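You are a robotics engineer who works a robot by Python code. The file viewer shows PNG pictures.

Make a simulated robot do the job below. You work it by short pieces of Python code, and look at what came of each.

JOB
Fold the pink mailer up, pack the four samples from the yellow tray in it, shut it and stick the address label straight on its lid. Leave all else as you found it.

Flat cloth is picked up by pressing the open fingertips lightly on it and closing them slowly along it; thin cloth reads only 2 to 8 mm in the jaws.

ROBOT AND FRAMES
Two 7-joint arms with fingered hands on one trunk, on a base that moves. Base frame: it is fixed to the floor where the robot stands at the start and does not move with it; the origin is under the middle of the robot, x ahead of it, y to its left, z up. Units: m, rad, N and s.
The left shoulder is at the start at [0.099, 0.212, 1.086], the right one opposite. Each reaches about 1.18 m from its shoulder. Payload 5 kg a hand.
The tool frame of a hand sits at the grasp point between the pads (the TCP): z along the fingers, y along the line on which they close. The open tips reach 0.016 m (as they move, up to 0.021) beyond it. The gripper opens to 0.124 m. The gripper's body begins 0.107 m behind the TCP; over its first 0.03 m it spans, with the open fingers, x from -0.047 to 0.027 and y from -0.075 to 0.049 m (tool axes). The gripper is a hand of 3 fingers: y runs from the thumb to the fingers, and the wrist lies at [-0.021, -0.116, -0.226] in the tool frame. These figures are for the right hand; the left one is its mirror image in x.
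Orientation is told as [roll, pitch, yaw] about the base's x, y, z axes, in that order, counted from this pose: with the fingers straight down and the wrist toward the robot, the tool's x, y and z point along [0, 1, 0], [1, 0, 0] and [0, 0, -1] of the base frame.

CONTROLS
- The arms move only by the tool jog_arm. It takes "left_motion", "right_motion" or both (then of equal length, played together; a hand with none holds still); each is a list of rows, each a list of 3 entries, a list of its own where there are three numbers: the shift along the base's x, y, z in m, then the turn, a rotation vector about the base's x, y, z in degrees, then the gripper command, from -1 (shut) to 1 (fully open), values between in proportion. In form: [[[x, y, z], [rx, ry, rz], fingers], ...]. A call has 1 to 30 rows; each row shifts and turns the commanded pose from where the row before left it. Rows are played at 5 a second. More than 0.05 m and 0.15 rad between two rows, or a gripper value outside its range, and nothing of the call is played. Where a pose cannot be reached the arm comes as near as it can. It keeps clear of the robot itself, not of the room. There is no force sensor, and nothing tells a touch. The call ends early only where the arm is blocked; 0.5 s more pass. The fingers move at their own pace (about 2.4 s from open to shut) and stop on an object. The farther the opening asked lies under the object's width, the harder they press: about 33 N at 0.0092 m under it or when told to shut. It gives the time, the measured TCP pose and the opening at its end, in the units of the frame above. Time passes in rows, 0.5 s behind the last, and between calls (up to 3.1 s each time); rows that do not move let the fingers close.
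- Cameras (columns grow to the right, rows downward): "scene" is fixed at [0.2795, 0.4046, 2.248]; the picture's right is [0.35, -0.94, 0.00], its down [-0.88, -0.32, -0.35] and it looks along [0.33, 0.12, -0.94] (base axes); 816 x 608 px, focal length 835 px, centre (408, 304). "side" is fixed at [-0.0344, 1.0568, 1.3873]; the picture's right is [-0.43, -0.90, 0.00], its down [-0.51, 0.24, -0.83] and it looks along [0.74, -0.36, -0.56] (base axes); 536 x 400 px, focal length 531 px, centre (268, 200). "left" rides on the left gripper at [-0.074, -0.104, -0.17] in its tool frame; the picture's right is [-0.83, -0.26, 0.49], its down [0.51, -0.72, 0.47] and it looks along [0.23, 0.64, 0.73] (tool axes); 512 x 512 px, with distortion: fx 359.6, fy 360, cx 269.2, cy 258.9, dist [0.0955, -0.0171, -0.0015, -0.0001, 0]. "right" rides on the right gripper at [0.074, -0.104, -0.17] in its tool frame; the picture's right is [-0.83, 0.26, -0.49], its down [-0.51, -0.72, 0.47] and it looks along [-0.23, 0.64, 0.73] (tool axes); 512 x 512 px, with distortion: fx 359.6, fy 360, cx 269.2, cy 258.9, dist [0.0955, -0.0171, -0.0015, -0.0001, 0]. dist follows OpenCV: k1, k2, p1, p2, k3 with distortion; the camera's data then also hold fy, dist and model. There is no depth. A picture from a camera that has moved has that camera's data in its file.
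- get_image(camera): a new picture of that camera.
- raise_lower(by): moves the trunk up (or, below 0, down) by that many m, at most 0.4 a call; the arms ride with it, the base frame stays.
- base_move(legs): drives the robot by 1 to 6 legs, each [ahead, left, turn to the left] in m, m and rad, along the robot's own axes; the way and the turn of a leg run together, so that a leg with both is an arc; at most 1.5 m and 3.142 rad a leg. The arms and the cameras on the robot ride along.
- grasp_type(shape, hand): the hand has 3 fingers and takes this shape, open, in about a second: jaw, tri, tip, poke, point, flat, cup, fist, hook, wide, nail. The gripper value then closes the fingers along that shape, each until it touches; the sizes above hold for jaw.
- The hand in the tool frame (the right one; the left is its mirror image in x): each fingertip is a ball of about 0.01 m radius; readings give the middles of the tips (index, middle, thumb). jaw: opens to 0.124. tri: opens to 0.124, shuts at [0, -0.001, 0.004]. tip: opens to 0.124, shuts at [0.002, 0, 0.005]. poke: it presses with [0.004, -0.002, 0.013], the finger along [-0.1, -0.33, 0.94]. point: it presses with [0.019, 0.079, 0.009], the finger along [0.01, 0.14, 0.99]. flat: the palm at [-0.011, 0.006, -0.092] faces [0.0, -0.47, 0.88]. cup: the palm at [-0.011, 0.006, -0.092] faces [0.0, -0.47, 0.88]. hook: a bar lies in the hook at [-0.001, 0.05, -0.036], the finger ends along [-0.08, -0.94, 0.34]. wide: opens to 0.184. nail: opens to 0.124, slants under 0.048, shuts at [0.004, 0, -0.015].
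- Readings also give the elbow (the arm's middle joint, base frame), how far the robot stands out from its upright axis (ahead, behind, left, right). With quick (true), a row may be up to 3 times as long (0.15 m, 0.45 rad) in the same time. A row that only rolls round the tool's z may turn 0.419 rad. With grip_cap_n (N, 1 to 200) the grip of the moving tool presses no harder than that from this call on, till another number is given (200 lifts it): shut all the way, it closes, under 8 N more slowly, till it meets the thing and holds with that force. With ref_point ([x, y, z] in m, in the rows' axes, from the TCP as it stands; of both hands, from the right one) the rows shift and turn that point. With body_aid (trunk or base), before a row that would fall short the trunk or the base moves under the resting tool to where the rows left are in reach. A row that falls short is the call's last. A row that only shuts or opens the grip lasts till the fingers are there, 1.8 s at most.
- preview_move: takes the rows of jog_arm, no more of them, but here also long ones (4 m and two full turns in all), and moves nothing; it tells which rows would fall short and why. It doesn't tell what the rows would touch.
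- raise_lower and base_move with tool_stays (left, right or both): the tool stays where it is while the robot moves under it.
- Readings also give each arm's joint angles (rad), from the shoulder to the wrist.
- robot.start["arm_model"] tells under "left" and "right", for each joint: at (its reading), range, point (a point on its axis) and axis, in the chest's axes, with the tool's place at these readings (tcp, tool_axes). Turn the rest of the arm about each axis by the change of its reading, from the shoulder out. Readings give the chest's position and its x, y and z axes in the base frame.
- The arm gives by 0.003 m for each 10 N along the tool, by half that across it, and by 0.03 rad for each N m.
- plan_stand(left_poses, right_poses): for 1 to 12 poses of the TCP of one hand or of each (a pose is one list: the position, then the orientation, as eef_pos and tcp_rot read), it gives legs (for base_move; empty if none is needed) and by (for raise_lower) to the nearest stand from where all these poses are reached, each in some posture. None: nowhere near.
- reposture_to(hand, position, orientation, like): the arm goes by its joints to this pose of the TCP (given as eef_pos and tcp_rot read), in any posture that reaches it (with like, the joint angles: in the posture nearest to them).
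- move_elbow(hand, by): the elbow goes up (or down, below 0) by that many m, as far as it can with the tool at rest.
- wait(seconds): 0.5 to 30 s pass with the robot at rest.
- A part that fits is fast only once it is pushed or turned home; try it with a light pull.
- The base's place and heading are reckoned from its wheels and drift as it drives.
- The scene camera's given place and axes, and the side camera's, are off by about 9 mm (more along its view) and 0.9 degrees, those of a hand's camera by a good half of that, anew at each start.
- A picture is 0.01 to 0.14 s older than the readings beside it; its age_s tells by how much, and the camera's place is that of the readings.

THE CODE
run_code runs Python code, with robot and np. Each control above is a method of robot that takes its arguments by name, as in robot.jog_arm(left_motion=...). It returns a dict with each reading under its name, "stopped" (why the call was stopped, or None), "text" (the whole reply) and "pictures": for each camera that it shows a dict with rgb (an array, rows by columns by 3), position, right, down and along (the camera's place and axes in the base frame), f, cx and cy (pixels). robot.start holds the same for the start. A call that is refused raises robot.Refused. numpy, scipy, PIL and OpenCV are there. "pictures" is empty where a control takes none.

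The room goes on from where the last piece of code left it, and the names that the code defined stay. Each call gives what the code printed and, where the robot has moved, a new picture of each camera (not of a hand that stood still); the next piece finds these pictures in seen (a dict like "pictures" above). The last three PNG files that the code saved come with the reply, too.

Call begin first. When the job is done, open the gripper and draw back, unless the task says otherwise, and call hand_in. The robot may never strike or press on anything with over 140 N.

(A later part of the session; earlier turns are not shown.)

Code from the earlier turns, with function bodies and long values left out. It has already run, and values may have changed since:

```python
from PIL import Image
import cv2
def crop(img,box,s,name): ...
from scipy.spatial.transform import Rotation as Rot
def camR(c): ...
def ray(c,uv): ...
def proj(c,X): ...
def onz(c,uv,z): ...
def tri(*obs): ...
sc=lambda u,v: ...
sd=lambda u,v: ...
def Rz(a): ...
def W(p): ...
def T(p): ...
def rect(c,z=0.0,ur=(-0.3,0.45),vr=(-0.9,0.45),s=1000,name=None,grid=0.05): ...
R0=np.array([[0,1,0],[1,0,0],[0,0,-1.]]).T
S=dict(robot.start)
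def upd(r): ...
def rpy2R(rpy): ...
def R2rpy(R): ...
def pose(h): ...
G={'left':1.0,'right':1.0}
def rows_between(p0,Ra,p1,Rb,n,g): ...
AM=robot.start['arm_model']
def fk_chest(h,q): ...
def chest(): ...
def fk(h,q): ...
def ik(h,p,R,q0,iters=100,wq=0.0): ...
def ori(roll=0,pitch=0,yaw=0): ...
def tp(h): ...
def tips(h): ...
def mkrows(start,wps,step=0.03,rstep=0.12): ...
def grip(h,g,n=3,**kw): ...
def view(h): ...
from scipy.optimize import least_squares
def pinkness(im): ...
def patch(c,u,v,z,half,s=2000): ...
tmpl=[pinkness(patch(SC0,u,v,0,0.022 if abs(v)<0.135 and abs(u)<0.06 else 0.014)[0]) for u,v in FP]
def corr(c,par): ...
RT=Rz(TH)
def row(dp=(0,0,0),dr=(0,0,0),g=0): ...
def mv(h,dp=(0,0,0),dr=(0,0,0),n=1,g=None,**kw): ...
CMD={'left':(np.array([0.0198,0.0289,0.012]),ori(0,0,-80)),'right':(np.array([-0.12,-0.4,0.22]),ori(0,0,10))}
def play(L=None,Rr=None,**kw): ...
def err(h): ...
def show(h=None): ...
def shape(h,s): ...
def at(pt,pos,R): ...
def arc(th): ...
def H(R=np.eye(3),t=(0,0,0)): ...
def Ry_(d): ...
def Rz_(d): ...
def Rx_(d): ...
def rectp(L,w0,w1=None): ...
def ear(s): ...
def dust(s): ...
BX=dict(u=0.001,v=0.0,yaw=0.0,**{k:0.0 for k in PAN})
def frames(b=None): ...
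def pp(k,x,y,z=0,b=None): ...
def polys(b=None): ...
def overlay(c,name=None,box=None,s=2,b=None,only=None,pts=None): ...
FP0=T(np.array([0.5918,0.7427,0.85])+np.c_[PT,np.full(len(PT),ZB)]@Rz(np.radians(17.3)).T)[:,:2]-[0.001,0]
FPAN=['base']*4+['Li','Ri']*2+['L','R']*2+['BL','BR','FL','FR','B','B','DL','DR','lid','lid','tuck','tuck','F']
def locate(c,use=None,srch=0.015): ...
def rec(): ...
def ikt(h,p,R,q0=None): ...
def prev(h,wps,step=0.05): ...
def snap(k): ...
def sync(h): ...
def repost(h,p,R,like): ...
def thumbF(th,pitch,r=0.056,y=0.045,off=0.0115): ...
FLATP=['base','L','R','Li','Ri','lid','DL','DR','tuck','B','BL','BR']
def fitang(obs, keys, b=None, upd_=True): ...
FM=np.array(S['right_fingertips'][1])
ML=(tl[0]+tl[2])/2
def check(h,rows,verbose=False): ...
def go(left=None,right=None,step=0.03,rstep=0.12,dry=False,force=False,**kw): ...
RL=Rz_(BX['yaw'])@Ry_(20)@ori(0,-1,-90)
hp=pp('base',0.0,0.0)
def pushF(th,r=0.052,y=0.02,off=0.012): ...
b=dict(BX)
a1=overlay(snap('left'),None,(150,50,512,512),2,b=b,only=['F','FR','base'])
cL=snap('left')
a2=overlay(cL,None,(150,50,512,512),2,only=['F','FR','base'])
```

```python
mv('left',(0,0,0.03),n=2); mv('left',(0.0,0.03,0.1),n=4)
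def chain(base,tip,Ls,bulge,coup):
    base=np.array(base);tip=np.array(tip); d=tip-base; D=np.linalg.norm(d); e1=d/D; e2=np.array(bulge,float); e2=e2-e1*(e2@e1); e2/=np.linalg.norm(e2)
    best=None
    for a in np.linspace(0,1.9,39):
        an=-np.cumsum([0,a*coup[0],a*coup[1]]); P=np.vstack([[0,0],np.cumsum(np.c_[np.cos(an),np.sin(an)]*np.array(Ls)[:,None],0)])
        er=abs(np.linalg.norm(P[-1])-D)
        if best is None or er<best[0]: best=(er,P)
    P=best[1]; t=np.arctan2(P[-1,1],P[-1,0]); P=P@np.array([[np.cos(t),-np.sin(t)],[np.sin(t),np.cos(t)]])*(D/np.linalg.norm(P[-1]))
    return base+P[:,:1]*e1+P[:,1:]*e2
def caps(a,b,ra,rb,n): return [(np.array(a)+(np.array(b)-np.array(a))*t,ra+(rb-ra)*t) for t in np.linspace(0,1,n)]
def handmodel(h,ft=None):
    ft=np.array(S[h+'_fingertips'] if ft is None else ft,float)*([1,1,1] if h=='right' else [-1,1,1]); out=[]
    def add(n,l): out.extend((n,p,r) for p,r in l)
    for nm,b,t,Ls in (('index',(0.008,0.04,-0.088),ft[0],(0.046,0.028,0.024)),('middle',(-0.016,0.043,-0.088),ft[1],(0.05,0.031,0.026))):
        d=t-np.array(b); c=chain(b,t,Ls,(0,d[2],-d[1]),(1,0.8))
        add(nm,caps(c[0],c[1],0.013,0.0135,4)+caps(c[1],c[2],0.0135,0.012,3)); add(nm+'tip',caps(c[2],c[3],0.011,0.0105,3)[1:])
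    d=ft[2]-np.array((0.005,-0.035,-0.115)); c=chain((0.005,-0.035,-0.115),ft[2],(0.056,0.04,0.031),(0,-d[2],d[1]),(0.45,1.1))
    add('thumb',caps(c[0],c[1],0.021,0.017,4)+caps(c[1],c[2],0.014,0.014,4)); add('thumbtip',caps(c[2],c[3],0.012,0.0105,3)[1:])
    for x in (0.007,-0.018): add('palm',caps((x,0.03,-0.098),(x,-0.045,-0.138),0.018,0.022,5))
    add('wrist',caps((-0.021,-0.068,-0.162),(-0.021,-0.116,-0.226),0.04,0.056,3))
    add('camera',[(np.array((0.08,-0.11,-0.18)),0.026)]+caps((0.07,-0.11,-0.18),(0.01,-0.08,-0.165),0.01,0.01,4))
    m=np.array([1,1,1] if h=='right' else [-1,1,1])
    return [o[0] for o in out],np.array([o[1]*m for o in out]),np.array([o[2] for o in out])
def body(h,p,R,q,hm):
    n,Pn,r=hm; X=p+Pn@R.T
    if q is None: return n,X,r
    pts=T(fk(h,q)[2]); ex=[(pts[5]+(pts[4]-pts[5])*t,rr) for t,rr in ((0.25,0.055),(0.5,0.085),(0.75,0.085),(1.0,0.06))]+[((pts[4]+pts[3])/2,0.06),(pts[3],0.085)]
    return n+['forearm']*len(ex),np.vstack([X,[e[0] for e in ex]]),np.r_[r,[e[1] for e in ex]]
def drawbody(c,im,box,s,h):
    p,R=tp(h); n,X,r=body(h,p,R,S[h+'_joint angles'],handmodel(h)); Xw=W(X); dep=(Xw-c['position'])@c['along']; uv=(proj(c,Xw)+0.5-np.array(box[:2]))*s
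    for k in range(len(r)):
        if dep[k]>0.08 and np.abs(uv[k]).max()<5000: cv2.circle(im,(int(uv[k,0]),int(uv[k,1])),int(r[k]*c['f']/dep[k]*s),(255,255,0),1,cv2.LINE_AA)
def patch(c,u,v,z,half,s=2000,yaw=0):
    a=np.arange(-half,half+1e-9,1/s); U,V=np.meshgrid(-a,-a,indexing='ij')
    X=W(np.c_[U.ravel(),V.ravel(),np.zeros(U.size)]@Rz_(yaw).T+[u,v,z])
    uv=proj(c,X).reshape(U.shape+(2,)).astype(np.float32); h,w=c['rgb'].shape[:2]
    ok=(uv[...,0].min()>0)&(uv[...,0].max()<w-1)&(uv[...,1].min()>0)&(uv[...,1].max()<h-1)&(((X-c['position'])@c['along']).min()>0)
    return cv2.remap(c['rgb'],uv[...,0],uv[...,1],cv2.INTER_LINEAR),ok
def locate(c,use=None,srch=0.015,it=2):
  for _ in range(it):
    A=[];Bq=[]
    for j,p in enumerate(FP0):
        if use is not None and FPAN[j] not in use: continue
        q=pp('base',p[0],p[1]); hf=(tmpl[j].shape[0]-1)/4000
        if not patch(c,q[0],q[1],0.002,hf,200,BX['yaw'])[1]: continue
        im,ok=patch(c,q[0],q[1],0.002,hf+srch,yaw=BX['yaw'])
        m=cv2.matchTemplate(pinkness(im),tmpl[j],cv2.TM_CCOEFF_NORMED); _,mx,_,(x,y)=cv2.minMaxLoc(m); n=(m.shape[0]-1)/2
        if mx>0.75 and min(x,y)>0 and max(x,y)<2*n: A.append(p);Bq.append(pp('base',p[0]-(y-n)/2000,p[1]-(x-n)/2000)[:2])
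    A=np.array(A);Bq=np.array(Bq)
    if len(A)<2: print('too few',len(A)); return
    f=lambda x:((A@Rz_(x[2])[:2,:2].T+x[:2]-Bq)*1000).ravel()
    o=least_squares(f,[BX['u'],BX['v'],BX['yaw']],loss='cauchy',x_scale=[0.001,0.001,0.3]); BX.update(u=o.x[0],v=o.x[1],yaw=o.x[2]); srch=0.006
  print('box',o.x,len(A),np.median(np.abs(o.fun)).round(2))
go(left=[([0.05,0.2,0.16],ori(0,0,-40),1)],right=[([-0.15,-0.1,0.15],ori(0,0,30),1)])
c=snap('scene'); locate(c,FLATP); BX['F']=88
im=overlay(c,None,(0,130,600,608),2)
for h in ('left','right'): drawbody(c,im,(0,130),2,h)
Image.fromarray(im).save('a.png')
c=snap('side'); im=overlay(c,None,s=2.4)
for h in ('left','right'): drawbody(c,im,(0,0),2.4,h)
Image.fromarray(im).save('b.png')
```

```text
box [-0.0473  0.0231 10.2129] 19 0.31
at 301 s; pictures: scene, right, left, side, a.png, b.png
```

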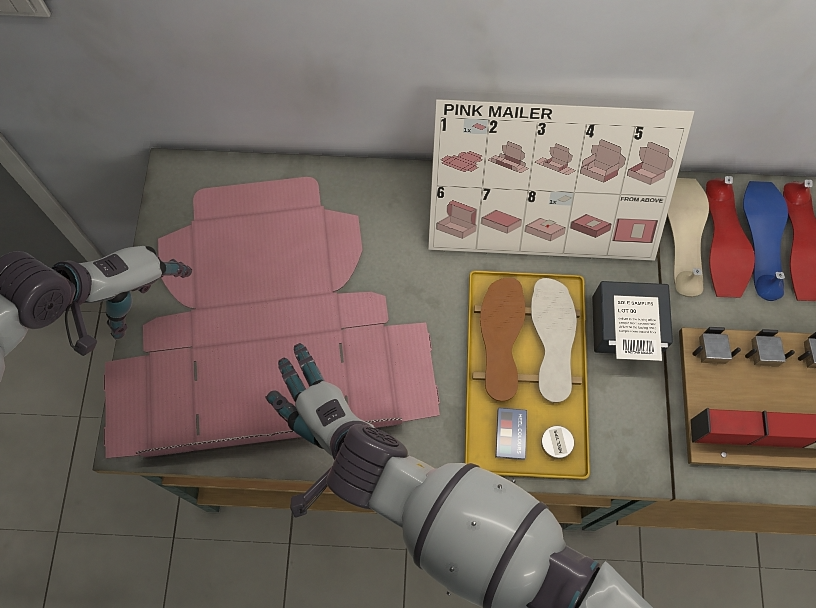

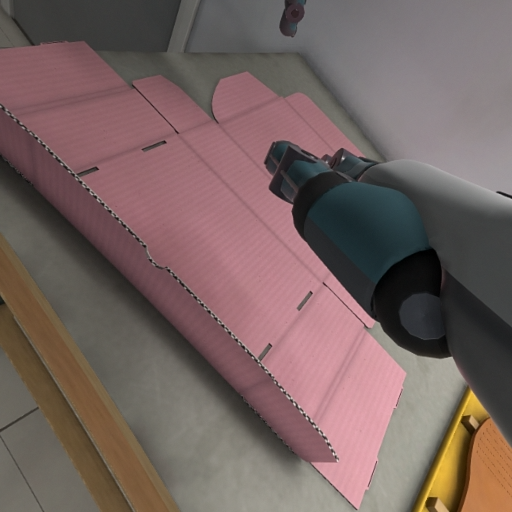

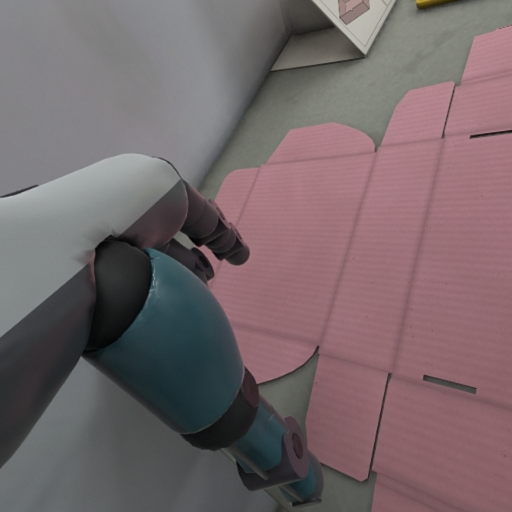

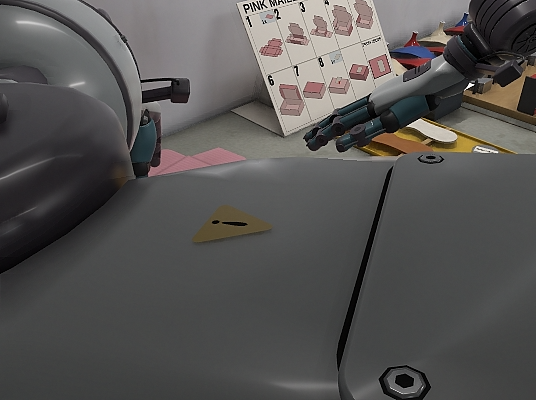

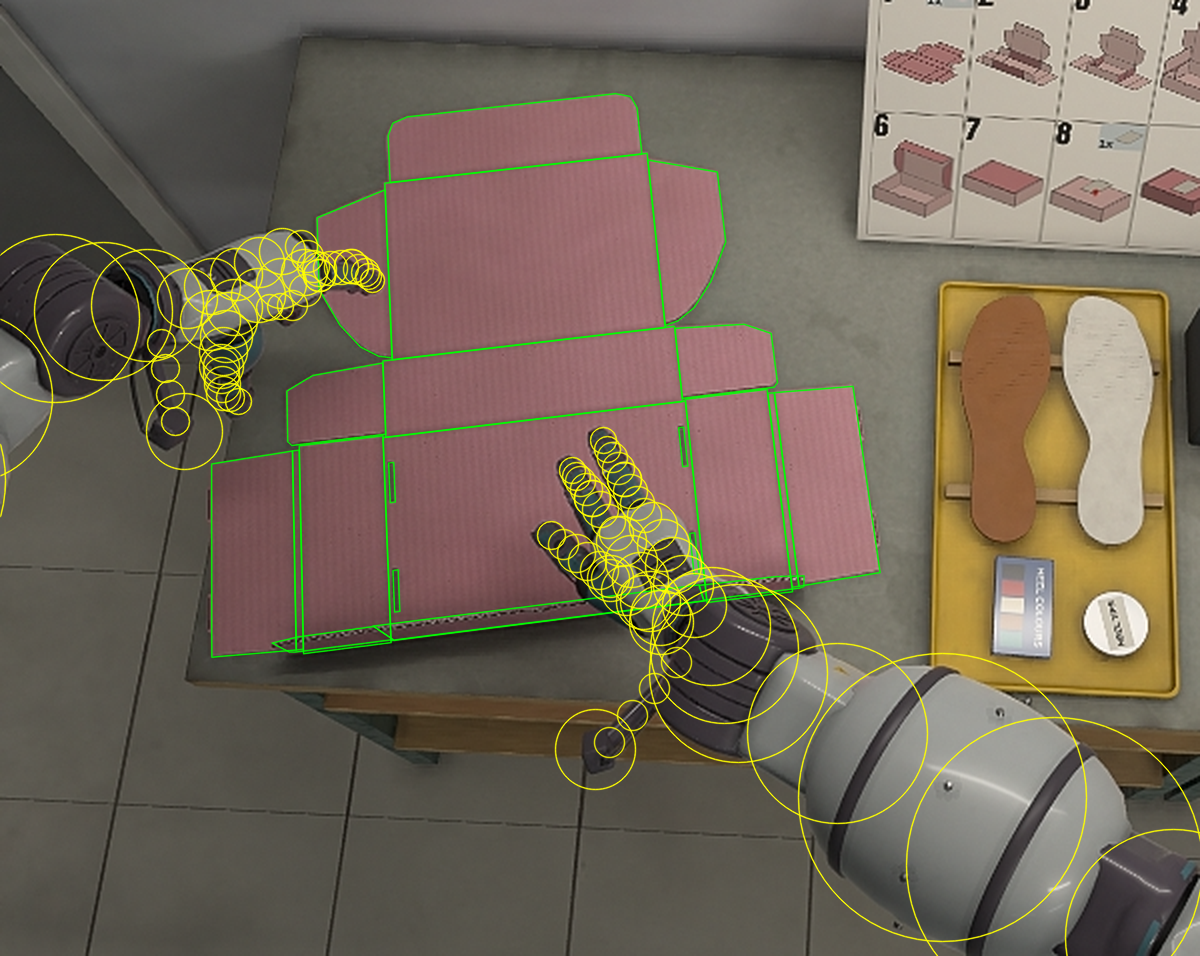

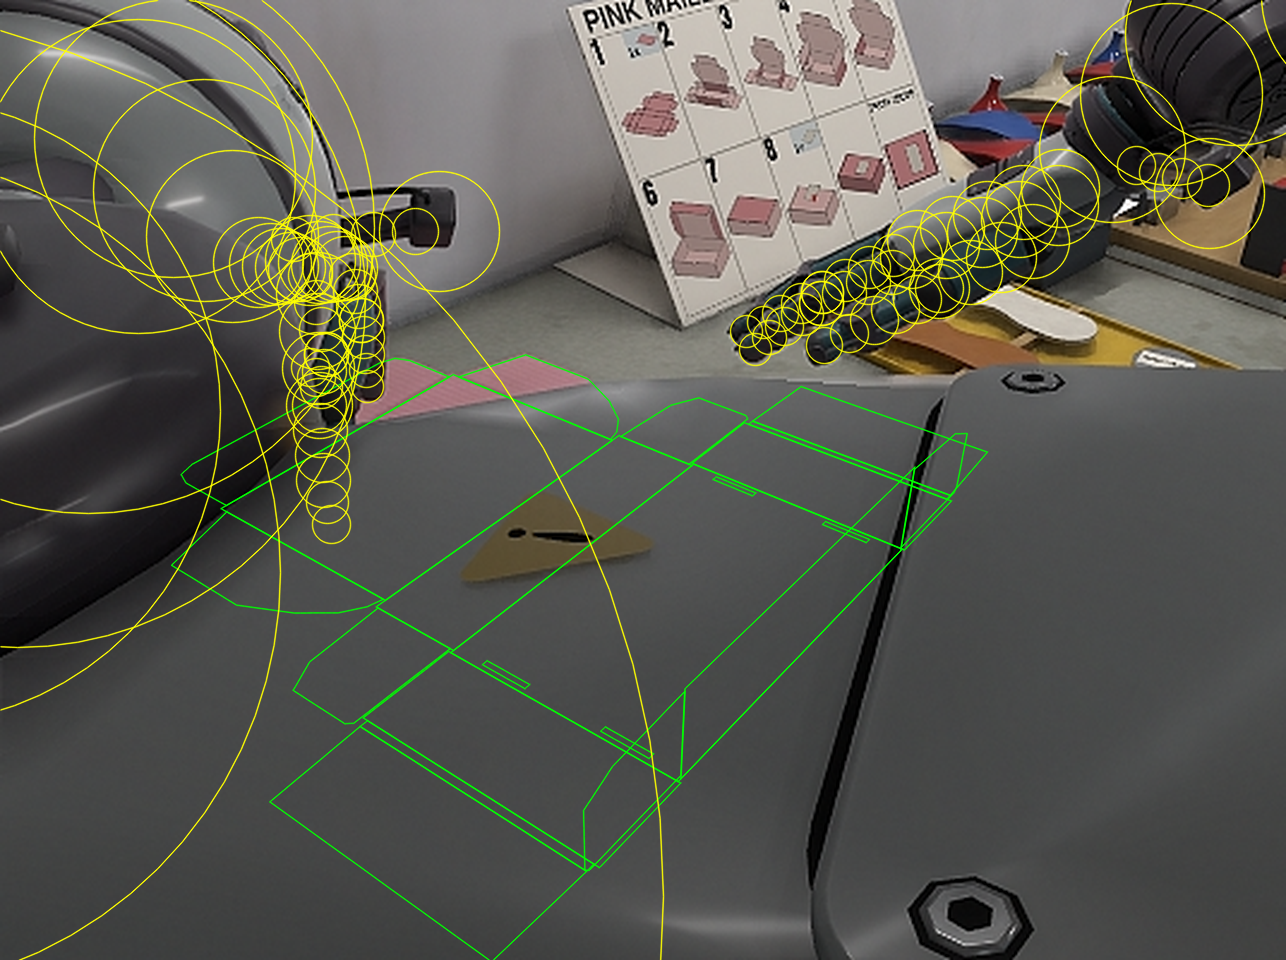

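```python
_hm=handmodel
def handmodel(h,ft=None):
    n,Pn,r=_hm(h,ft); Pn=Pn.copy(); r=r.copy(); i=n.index('thumb'); m=np.array([1 if h=='right' else -1,1,1])
    for k,w in enumerate((1,0.75,0.45,0.15)): Pn[i+k]+=w*np.array([0.007,-0.006,0.004])*m; r[i+k]+=0.003*w
    return n,Pn,r
OBST={'table':((-0.205,0.43),(-1.5,0.31),(-0.05,-0.001)),'under':((-0.19,0.43),(-1.5,0.30),(-0.8,-0.05)),'roomwall':((0.43,0.6),(-2,2),(-1,2)),
      'tray':((-0.178,0.195),(-0.53,-0.317),(0,0.03)),'printer':((0.03,0.175),(-0.68,-0.54),(0,0.08))}
POSTER=np.array([[0.235,-0.24,0],[0.235,-0.665,0],[0.36,-0.665,0.28],[0.36,-0.24,0.28]])
def dpoly(X,Pn):
    n=np.cross(Pn[1]-Pn[0],Pn[2]-Pn[0]); n=n/np.linalg.norm(n); d=(X-Pn[0])@n
    A=Pn; B=np.roll(Pn,-1,0); E=B-A
    t=np.clip(np.einsum('nkj,kj->nk',X[:,None]-A,E)/np.einsum('kj,kj->k',E,E),0,1)
    de=np.linalg.norm(X[:,None]-(A+t[...,None]*E),axis=2).min(1)
    ins=(np.einsum('nkj,j->nk',np.cross(E[None],X[:,None]-A),n)>=-1e-9).all(1)
    return np.where(ins,np.abs(d),de)
def clearance(bd,b=None,other=None):
    n,X,r=bd; out={}
    def put(k,d):
        for nm in set(n):
            out[(nm,k)]=min(d[i] for i in range(len(n)) if n[i]==nm)
    for k,Pn in polys(b).items():
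        if not k.startswith('slot'): put(k,dpoly(X,Pn)-r-0.0008)
    for k,bx in OBST.items():
        lo=np.array([a[0] for a in bx]);hi=np.array([a[1] for a in bx]); put(k,np.linalg.norm(np.maximum(0,np.maximum(lo-X,X-hi)),axis=1)-r)
    put('poster',dpoly(X,POSTER)-r)
    if other is not None: put('OTHER',(np.linalg.norm(X[:,None]-other[1][None],axis=2)-other[2][None]).min(1)-r)
    return out
def audit(h,seq,ft=None,other=None,thr=0.008,q0=None,quiet=False):
    # seq: list of (p,R,box state or None)
    hm=handmodel(h,ft); q=np.array(S[h+'_joint angles'] if q0 is None else q0); worst={}; lim=np.array(AM[h]['range']); mm=(9,0,0); emax=0
    for i,(p,R,b) in enumerate(seq):
        q,e=ik(h,W(p),RT@R,q,60); emax=max(emax,e); m=np.minimum(q-lim[:,0],lim[:,1]-q)
        if m.min()<mm[0]: mm=(round(float(m.min()),2),i,int(m.argmin())+1)
        o=other[i] if isinstance(other,list) else other
        for k,d in clearance(body(h,p,R,q,hm),b,o).items():
            if d<thr+(0.02 if k[1]=='OTHER' else 0) and d<worst.get(k,(9,))[0]: worst[k]=(d,i)
    if not quiet: print(h,'ikerr %.3f'%emax,'margin',mm,'q',q.round(2),'; '.join('%s-%s %.0f@%d'%(k[0],k[1],v[0]*1000,v[1]) for k,v in sorted(worst.items(),key=lambda x:x[1][0])))
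    return q,worst,emax,mm
def curbody(h): return body(h,*CMD[h],S[h+'_joint angles'],handmodel(h))
shape('right','jaw'); grip('right',-0.2,2); print(S['right_fingertips'])
go(left=[([-0.2,0.45,0.2],ori(0,0,-20),1)])
def pinchF(b,z=0.052,y=0.0): 
    p=pp('F',z,y,0,b); return p,ori(0,0,b['yaw'])
p,R=pinchF(BX)
go(right=[(p+[0,0,0.07],R,-0.2),(p,R,-0.2)]); show('right')
grip('right',-1,2,grip_cap_n=15); show('right'); print(S['right_fingertips'])
seq=[]
for t in np.linspace(0,1,9):
    b=dict(BX); b['yaw']=BX['yaw']+(90-BX['yaw'])*t; seq.append(pinchF(b)+(b,))
b=dict(b,u=0.03,v=-0.058); seq.append(pinchF(b)+(b,))
audit('right',seq);
```

```text
[[0.008, 0.0345, 0.0045], [-0.0146, 0.0338, 0.0059], [-0.0002, -0.0358, 0.0042]]
right [-0.1381  0.0082  0.0536] rpy [0.1 0.1 9.9] err [0.8 1.6 0.7] [ 0.   0.1 -0.3] w 0.0489 jaw q [ 1.55  0.62 -1.73  1.81  0.61 -1.08  1.33] elb [-0.42 -0.43  0.4 ]
right [-0.1388  0.0066  0.0528] rpy [ 0.1 -0.1  9.8] err [ 0.   0.  -0.1] [ 0.1 -0.  -0.4] w 0.0001 jaw q [ 1.55  0.62 -1.73  1.81  0.61 -1.08  1.33] elb [-0.41 -0.43  0.4 ]
[[0.0086, 0.006, 0.0045], [-0.0149, 0.0061, 0.0048], [-0.0003, -0.0116, 0.0031]]
right ikerr 0.000 margin (0.61, 4, 3) q [ 1.57  0.42 -1.6   0.65  2.21 -1.2  -1.54] indextip-F -5@2; middletip-F -5@9; thumbtip-F 0@1; index-F 2@2
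at 315 s; pictures: scene, right, left, side
```

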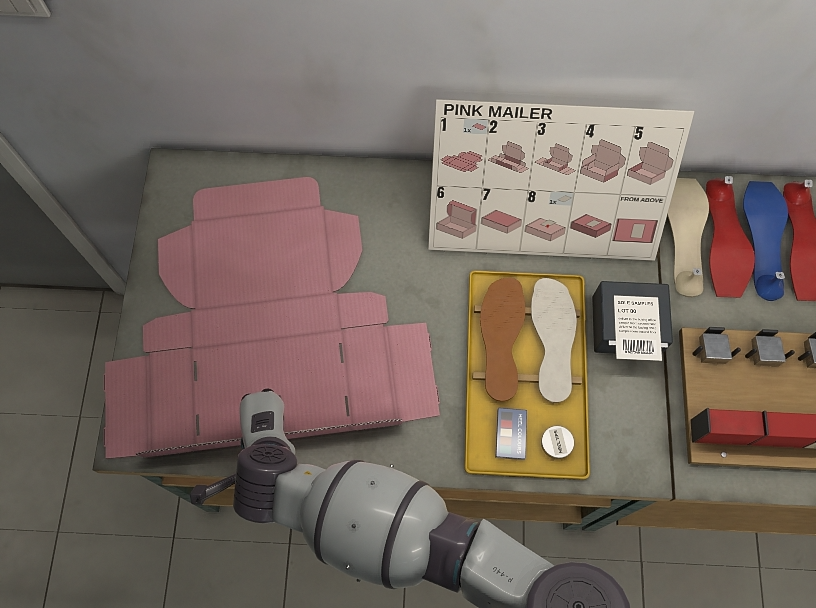

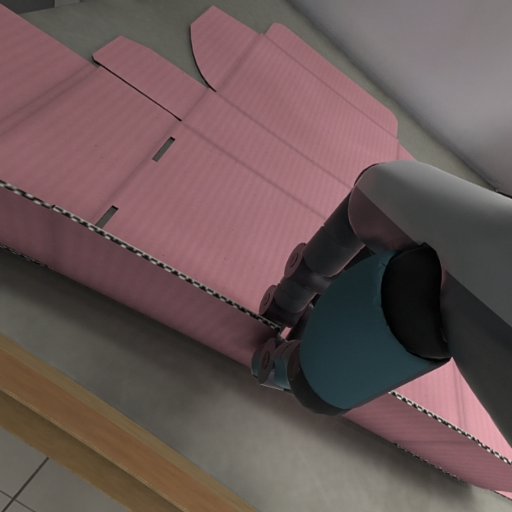

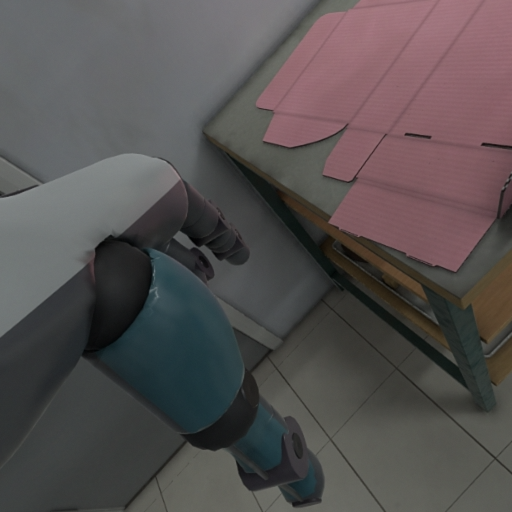

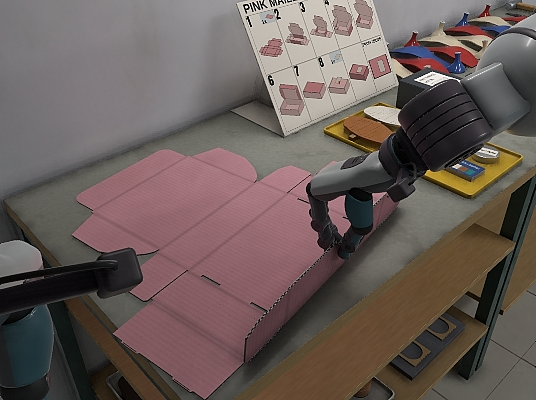

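```python
def carry(h,u,v,yaw,n,lift=0.0):
    p0,R0_=CMD[h]; c0=np.array([BX['u'],BX['v'],0]); y0=BX['yaw']; wp=[]
    for t in np.linspace(0,1,n+1)[1:]:
        dR=Rz_((yaw-y0)*t); c=c0+(np.array([u,v,0])-c0)*t
        wp.append((c+dR@(p0-c0)+[0,0,lift*t],dR@R0_,G[h],1))
    go(**{h:wp}); BX.update(u=u,v=v,yaw=yaw)
carry('right',-0.04,0.0,50,14); show('right'); locate(snap('scene'),FLATP,srch=0.025)
carry('right',-0.01,-0.058,90,14); show('right'); locate(snap('scene'),FLATP,srch=0.025)
```

```text
right [-0.0981 -0.0698  0.0541] rpy [ 0.1  0.4 49.5] err [1.7 1.4 1.2] [-0.2  0.3 -0.5] w 0.0001 jaw q [ 1.73  0.72 -1.94  1.6   1.4  -0.5   0.11] elb [-0.42 -0.47  0.47]
too few 1
right [-0.0291 -0.1769  0.0546] rpy [ 0.6  0.1 87.6] err [-2.8  3.1  1.7] [-0.1  0.6 -0.2] w 0.0015 jaw q [ 1.56  0.63 -1.61  1.02  2.15 -1.08 -1.37] elb [-0.41 -0.43  0.41]
too few 1
at 324 s; pictures: scene, right, side
```

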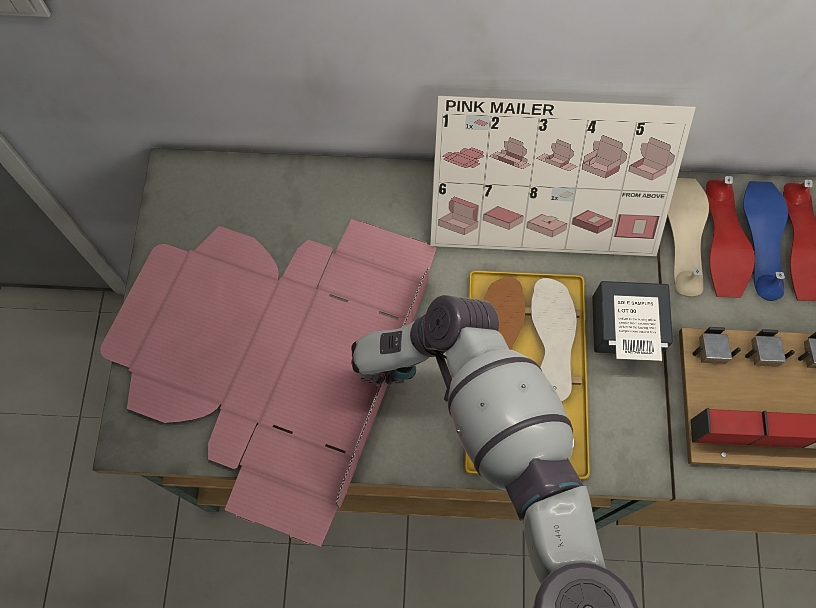

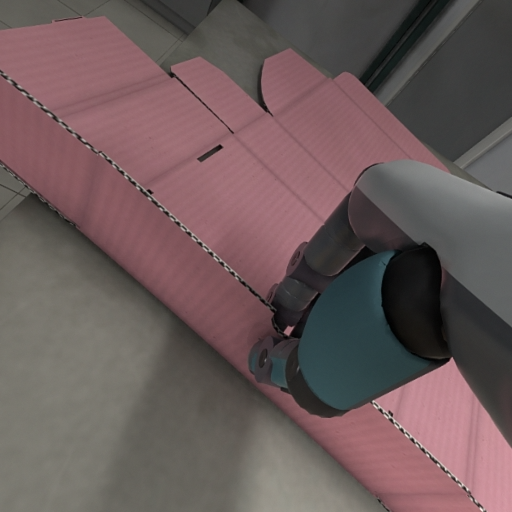

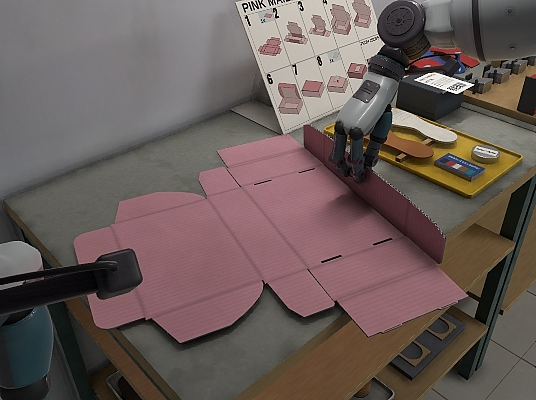

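```python
mv('right',(-0.01,0.035,0),n=5); show('right'); print(S['right_fingertips'])
c=snap('scene')
BX.update(u=-0.01,v=-0.05,yaw=70)
rect(c,z=0.002,name='a.png',s=1400,vr=(-0.45,0.45),ur=(-0.35,0.44),grid=0.05);
```

```text
right [-0.0356 -0.1459  0.0528] rpy [-0.1  0.2 87.3] err [ 0.6 -0.9 -0.1] [-0.2 -0.1 -0.4] w 0.0001 jaw q [ 1.56  0.62 -1.61  1.08  2.11 -1.03 -1.31] elb [-0.41 -0.43  0.41]
[[0.0088, 0.0063, 0.0058], [-0.0153, 0.0046, 0.0015], [0.0, -0.0126, 0.0034]]
at 328 s; pictures: scene, right, side, a.png
```

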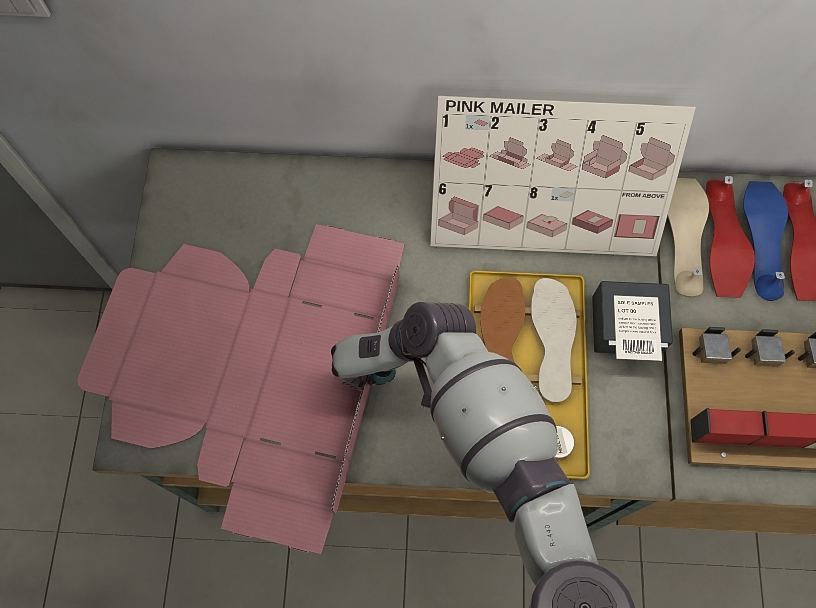

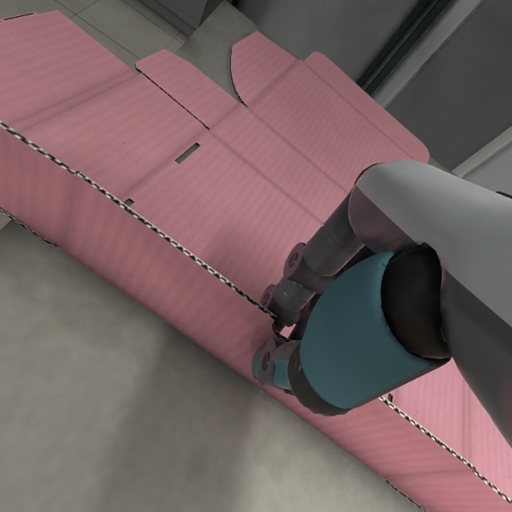

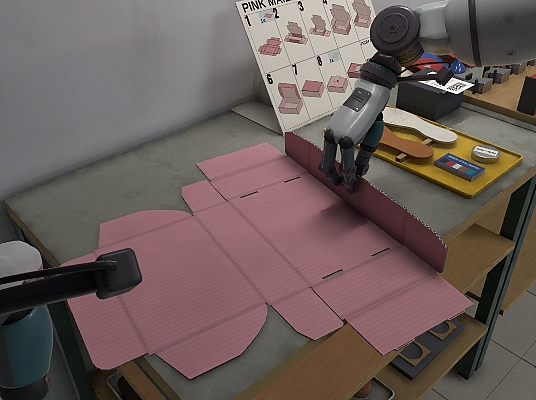

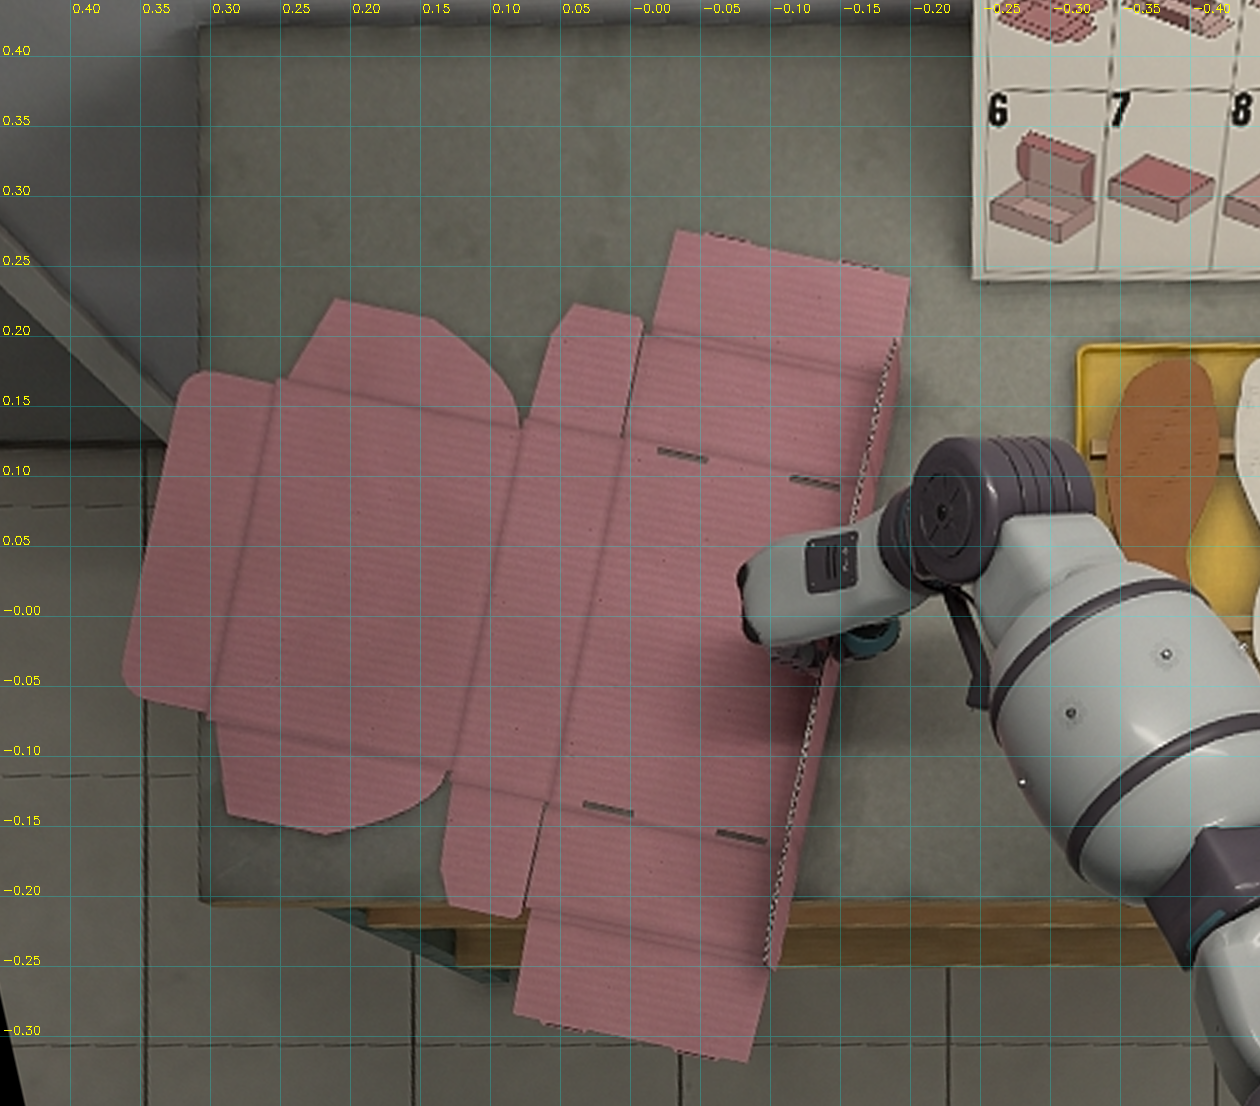

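```python
POSTER[:,:2]+=[0.008,-0.004]
grip('right',0.0,2,grip_cap_n=200); mv('right',(0,0,0.09),n=3)
BX.update(u=-0.021,v=-0.059,yaw=78); locate(snap('scene'),FLATP)
shape('left','point'); print(S['left_fingertips']); PTL=np.array(S['left_fingertips'][0])
shape('right','tip'); grip('right',0.5,2); print(S['right_fingertips']); tr=np.array(S['right_fingertips']); MR=(tr[0]+tr[2])/2
def st(**k): b=dict(BX); b.update(k); return b
def rod(panel,th,r,y,roll,pitch=-76,off=0.012,yawo=0,**k):
    b=st(**{panel:th},**k); R=Rz_(BX['yaw']-90)@Rx_(roll)@Rz_(yawo)@Ry_(pitch)@R0
    return at(PTL,pp(panel,r,y,-off,b),R),R,b
RH=Rz_(BX['yaw']-90)@Rx_(25)@ori(0,-1,0)
hp=pp('lid',0.179-0.035,0.05); hold=(at(MR,[hp[0],hp[1],0.0115],RH),RH)
qR,*_=audit('right',[hold+(st(tuck=t),) for t in (0,90,105)])
ob=body('right',*hold,qR,handmodel('right'))
seq=[rod('tuck',t,0.05,0.068,max(0,t-35)*0.85) for t in range(0,111,10)]
print(seq[0][0]); audit('left',seq,other=ob);
```

```text
box [-0.0253 -0.057  81.2145] 18 0.45
[[-0.0188, 0.0771, 0.0003], [0.0142, -0.0091, -0.0689], [-0.0235, 0.0378, -0.0331]]
[[0.0, 0.0513, 0.0049], [-0.013, -0.0043, -0.0578], [-0.0002, -0.053, 0.0044]]
right ikerr 0.000 margin (0.56, 2, 2) q [ 1.41  0.16 -1.6   1.23  0.49 -0.88  1.78] thumbtip-lid -1@0; indextip-lid -0@0; thumbtip-table 1@0; indextip-table 3@0
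[-0.0483  0.3634 -0.0857]
left ikerr 0.000 margin (0.37, 3, 2) q [ 0.44  0.1   0.34  1.38 -1.33  0.89  0.3 ] index-tuck -4@0; indextip-tuck -1@0; index-OTHER 19@11
at 339 s; pictures: scene, right, left, side
```

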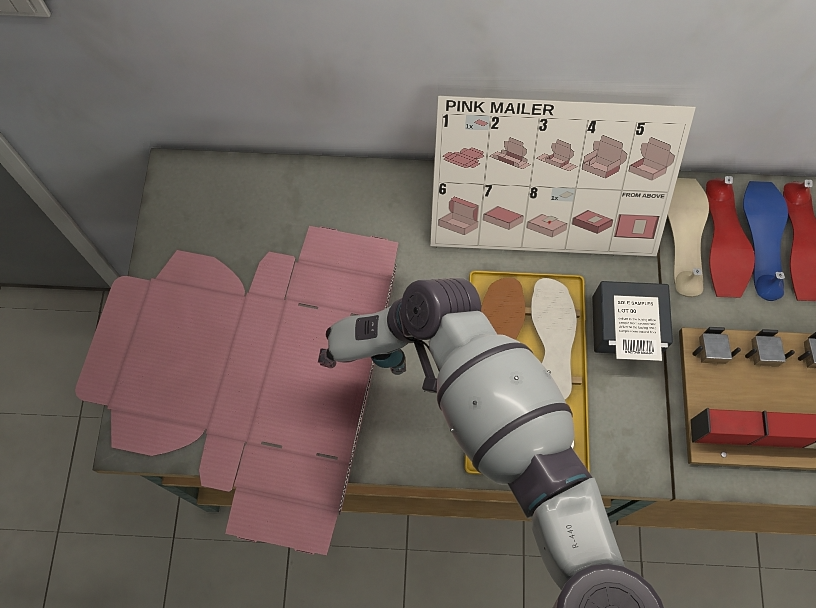

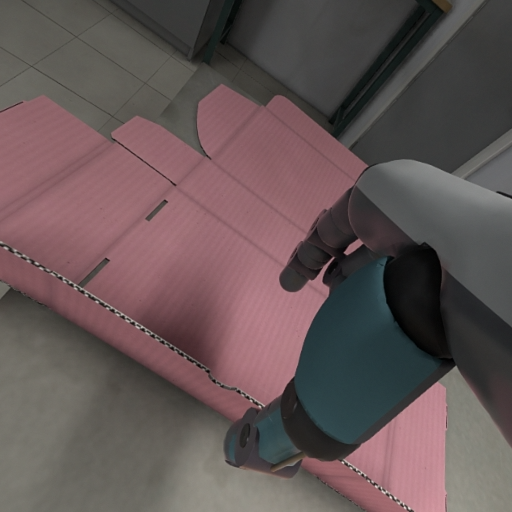

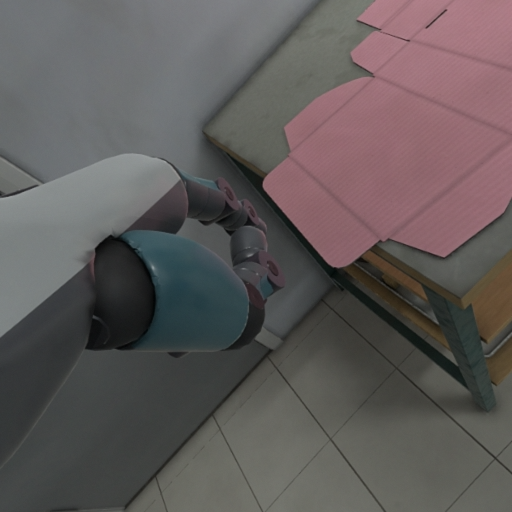

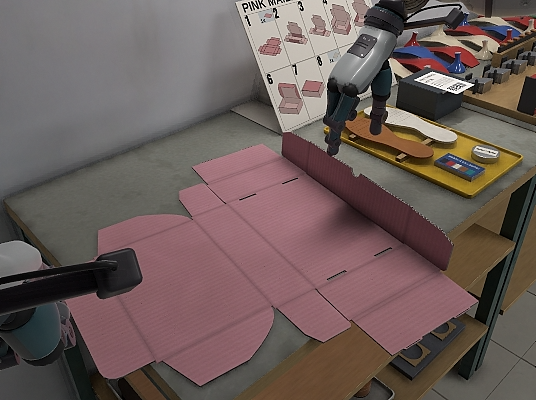

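```python
def interp(a,b,n):
    rv=Rot.from_matrix(b[1]@a[1].T).as_rotvec()
    return [(np.array(a[0])+(np.array(b[0])-np.array(a[0]))*t,Rot.from_rotvec(rv*t).as_matrix()@a[1],None) for t in np.linspace(0,1,n+1)[1:]]
def route(h,wps,n=6):
    s=[];a=CMD[h]
    for w in wps: s+=interp(a,w,n); a=w
    return s
p,R,_=rod('tuck',0,0.05,0.068,0,pitch=-80)
wl=[(p+[-0.12,0.08,-0.02],R,1),(p+[-0.08,0.01,-0.012],R,1),(p+[0,0,-0.01],R,1)]
audit('left',route('left',wl)); prev('left',wl)
wr=[(hold[0]+[0,-0.04,0.12],RH,0.5),(hold[0]+[0,0,0.012],RH,0.5),(hold[0]+[0,0,-0.0075],RH,0.5,5)]
audit('right',route('right',wr[:2])); prev('right',wr)
```

```text
left ikerr 0.021 margin (0.0, 5, 7) q [ 0.92  0.57 -1.54  0.76 -1.69 -1.34  3.  ] 
every row is in reach
right ikerr 0.000 margin (0.47, 3, 3) q [ 1.58  0.14 -1.85  1.25  0.6  -0.81  1.97] 
every row is in reach
at 339 s; pictures: scene, side
```

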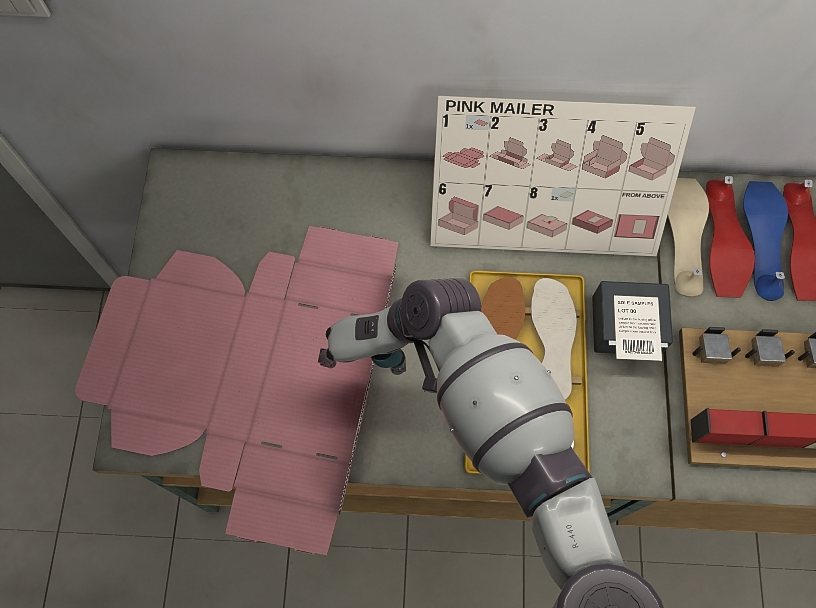

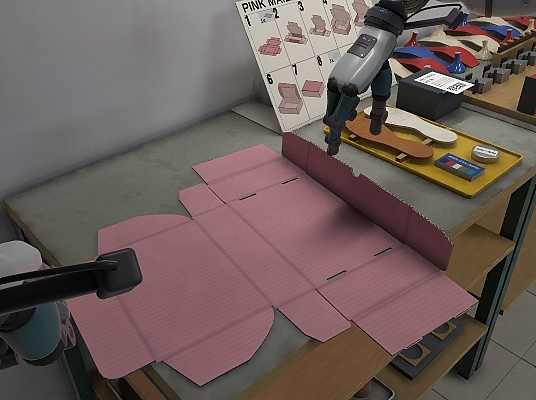

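```python
fold=[rod('tuck',t,0.05,0.068,max(0,t-35)*0.85,pitch=-80)[:2]+(1,) for t in range(0,111,10)]
prev('left',wl+fold)
go(right=wr); show('right')
go(left=wl[:1],force=True); show('left')
prev('left',wl[1:]+fold)
```

```text
every row is in reach
right [-0.026   0.2515  0.0164] rpy [25.3  0.1 -9.3] err [ 1.2 -1.7  8.2] [ 0.5  1.  -0. ] w 0.0905 tip q [ 1.55  0.13 -1.83  1.22  0.61 -0.79  1.93] elb [-0.35 -0.21  0.38]
IK fails left row 11 of 12 [-0.163  0.443 -0.107] [ 0.85  0.76 -1.67  0.96 -1.63 -1.51  3.  ] 0.01
left [-0.1628  0.4446 -0.1064] rpy [ -1.4 -80.   -7.4] err [0.3 2.  0.5] [-0.3 -0.   0. ] w 0.0 point q [ 0.34  0.35 -0.02  0.92  0.02  1.08  0.38] elb [-0.75  0.41  0.08]
every row is in reach
at 350 s; pictures: scene, right, left, side
```

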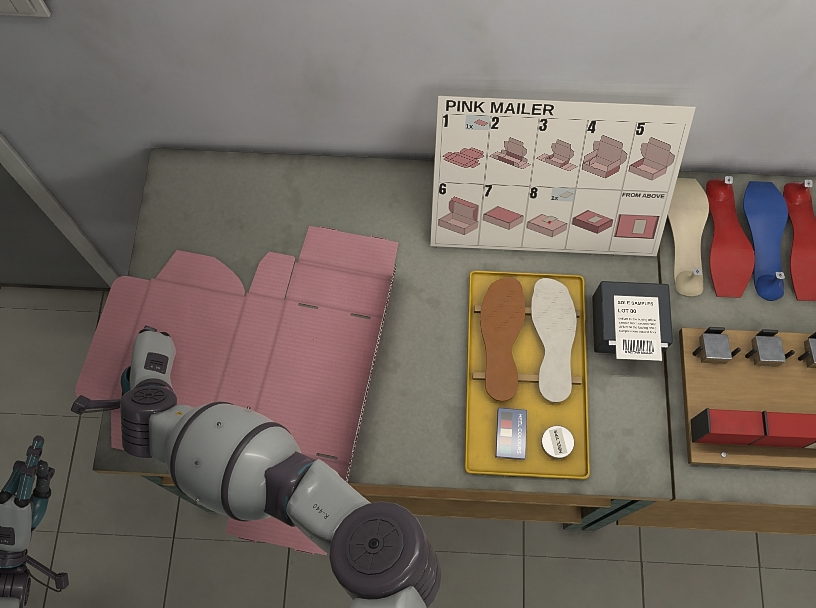

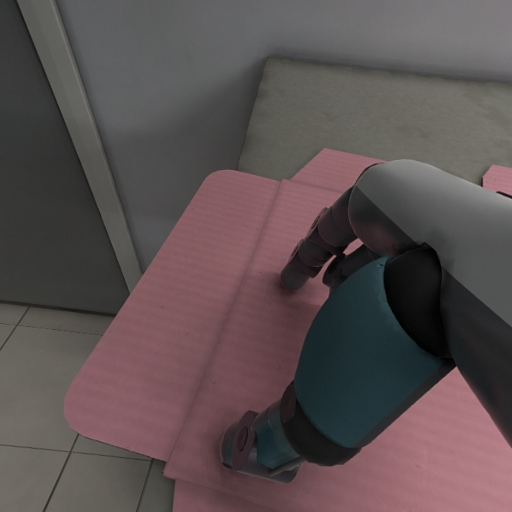

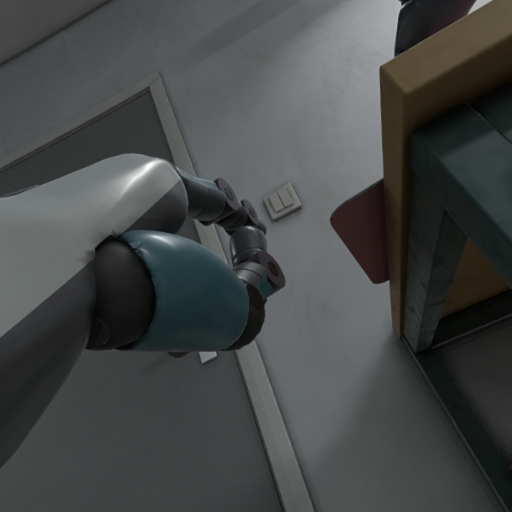

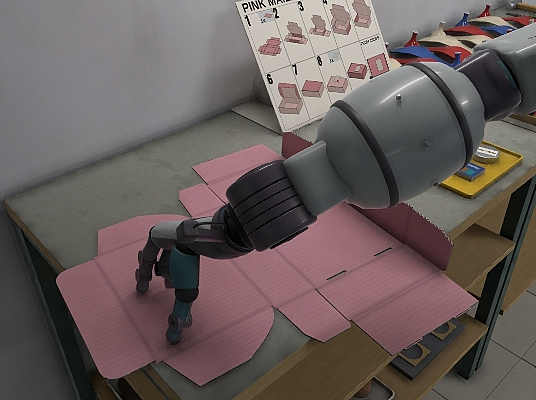

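```python
audit('left',route('left',wl[1:],3)+[rod('tuck',t,0.05,0.068,max(0,t-35)*0.85,pitch=-80) for t in range(0,111,10)],other=curbody('right'),thr=0.02)
go(left=wl[1:]); show('left')
go(left=[rod('tuck',t,0.05,0.068,max(0,t-35)*0.85,pitch=-80)[:2]+(1,1) for t in range(0,61,5)]); show(); print(tips('left')[0],S['left_fingertips'][0])
overlay(snap('right'),'a.png',s=2,b=st(tuck=60),only=['tuck','lid']);
```

```text
left ikerr 0.000 margin (0.62, 5, 4) q [ 0.46  0.52 -0.21  1.3  -0.46  0.65 -0.13] index-tuck -2@6; indextip-tuck -0@6; index-OTHER 23@17; indextip-OTHER 32@17
left [-0.0447  0.3614 -0.0939] rpy [ -1.4 -80.   -7.4] err [-1.6 -1.2  3. ] [-0.3 -0.  -0. ] w 0.0 point q [ 0.59  0.24 -0.09  0.68 -0.02  1.06  0.31] elb [-0.63  0.35  0.09]
left [-0.0405  0.3782 -0.026 ] rpy [ 65.8 -66.6 -72.8] err [ 0.8  4.1 -0.4] [ 0.   0.1 -0.1] w 0.0 point q [ 0.5   0.35 -0.11  1.   -0.15  0.89  0.15] elb [-0.67  0.4   0.09]
right [-0.026   0.254   0.0174] rpy [25.3 -0.1 -9.1] err [1.2 0.8 9.2] [0.4 0.7 0.1] w 0.0904 tip q [ 1.55  0.13 -1.83  1.22  0.6  -0.79  1.93] elb [-0.35 -0.21  0.38]
[-0.0339  0.3316  0.0379] [-0.0188, 0.0771, 0.0003]
at 355 s; pictures: scene, left, side, a.png
```

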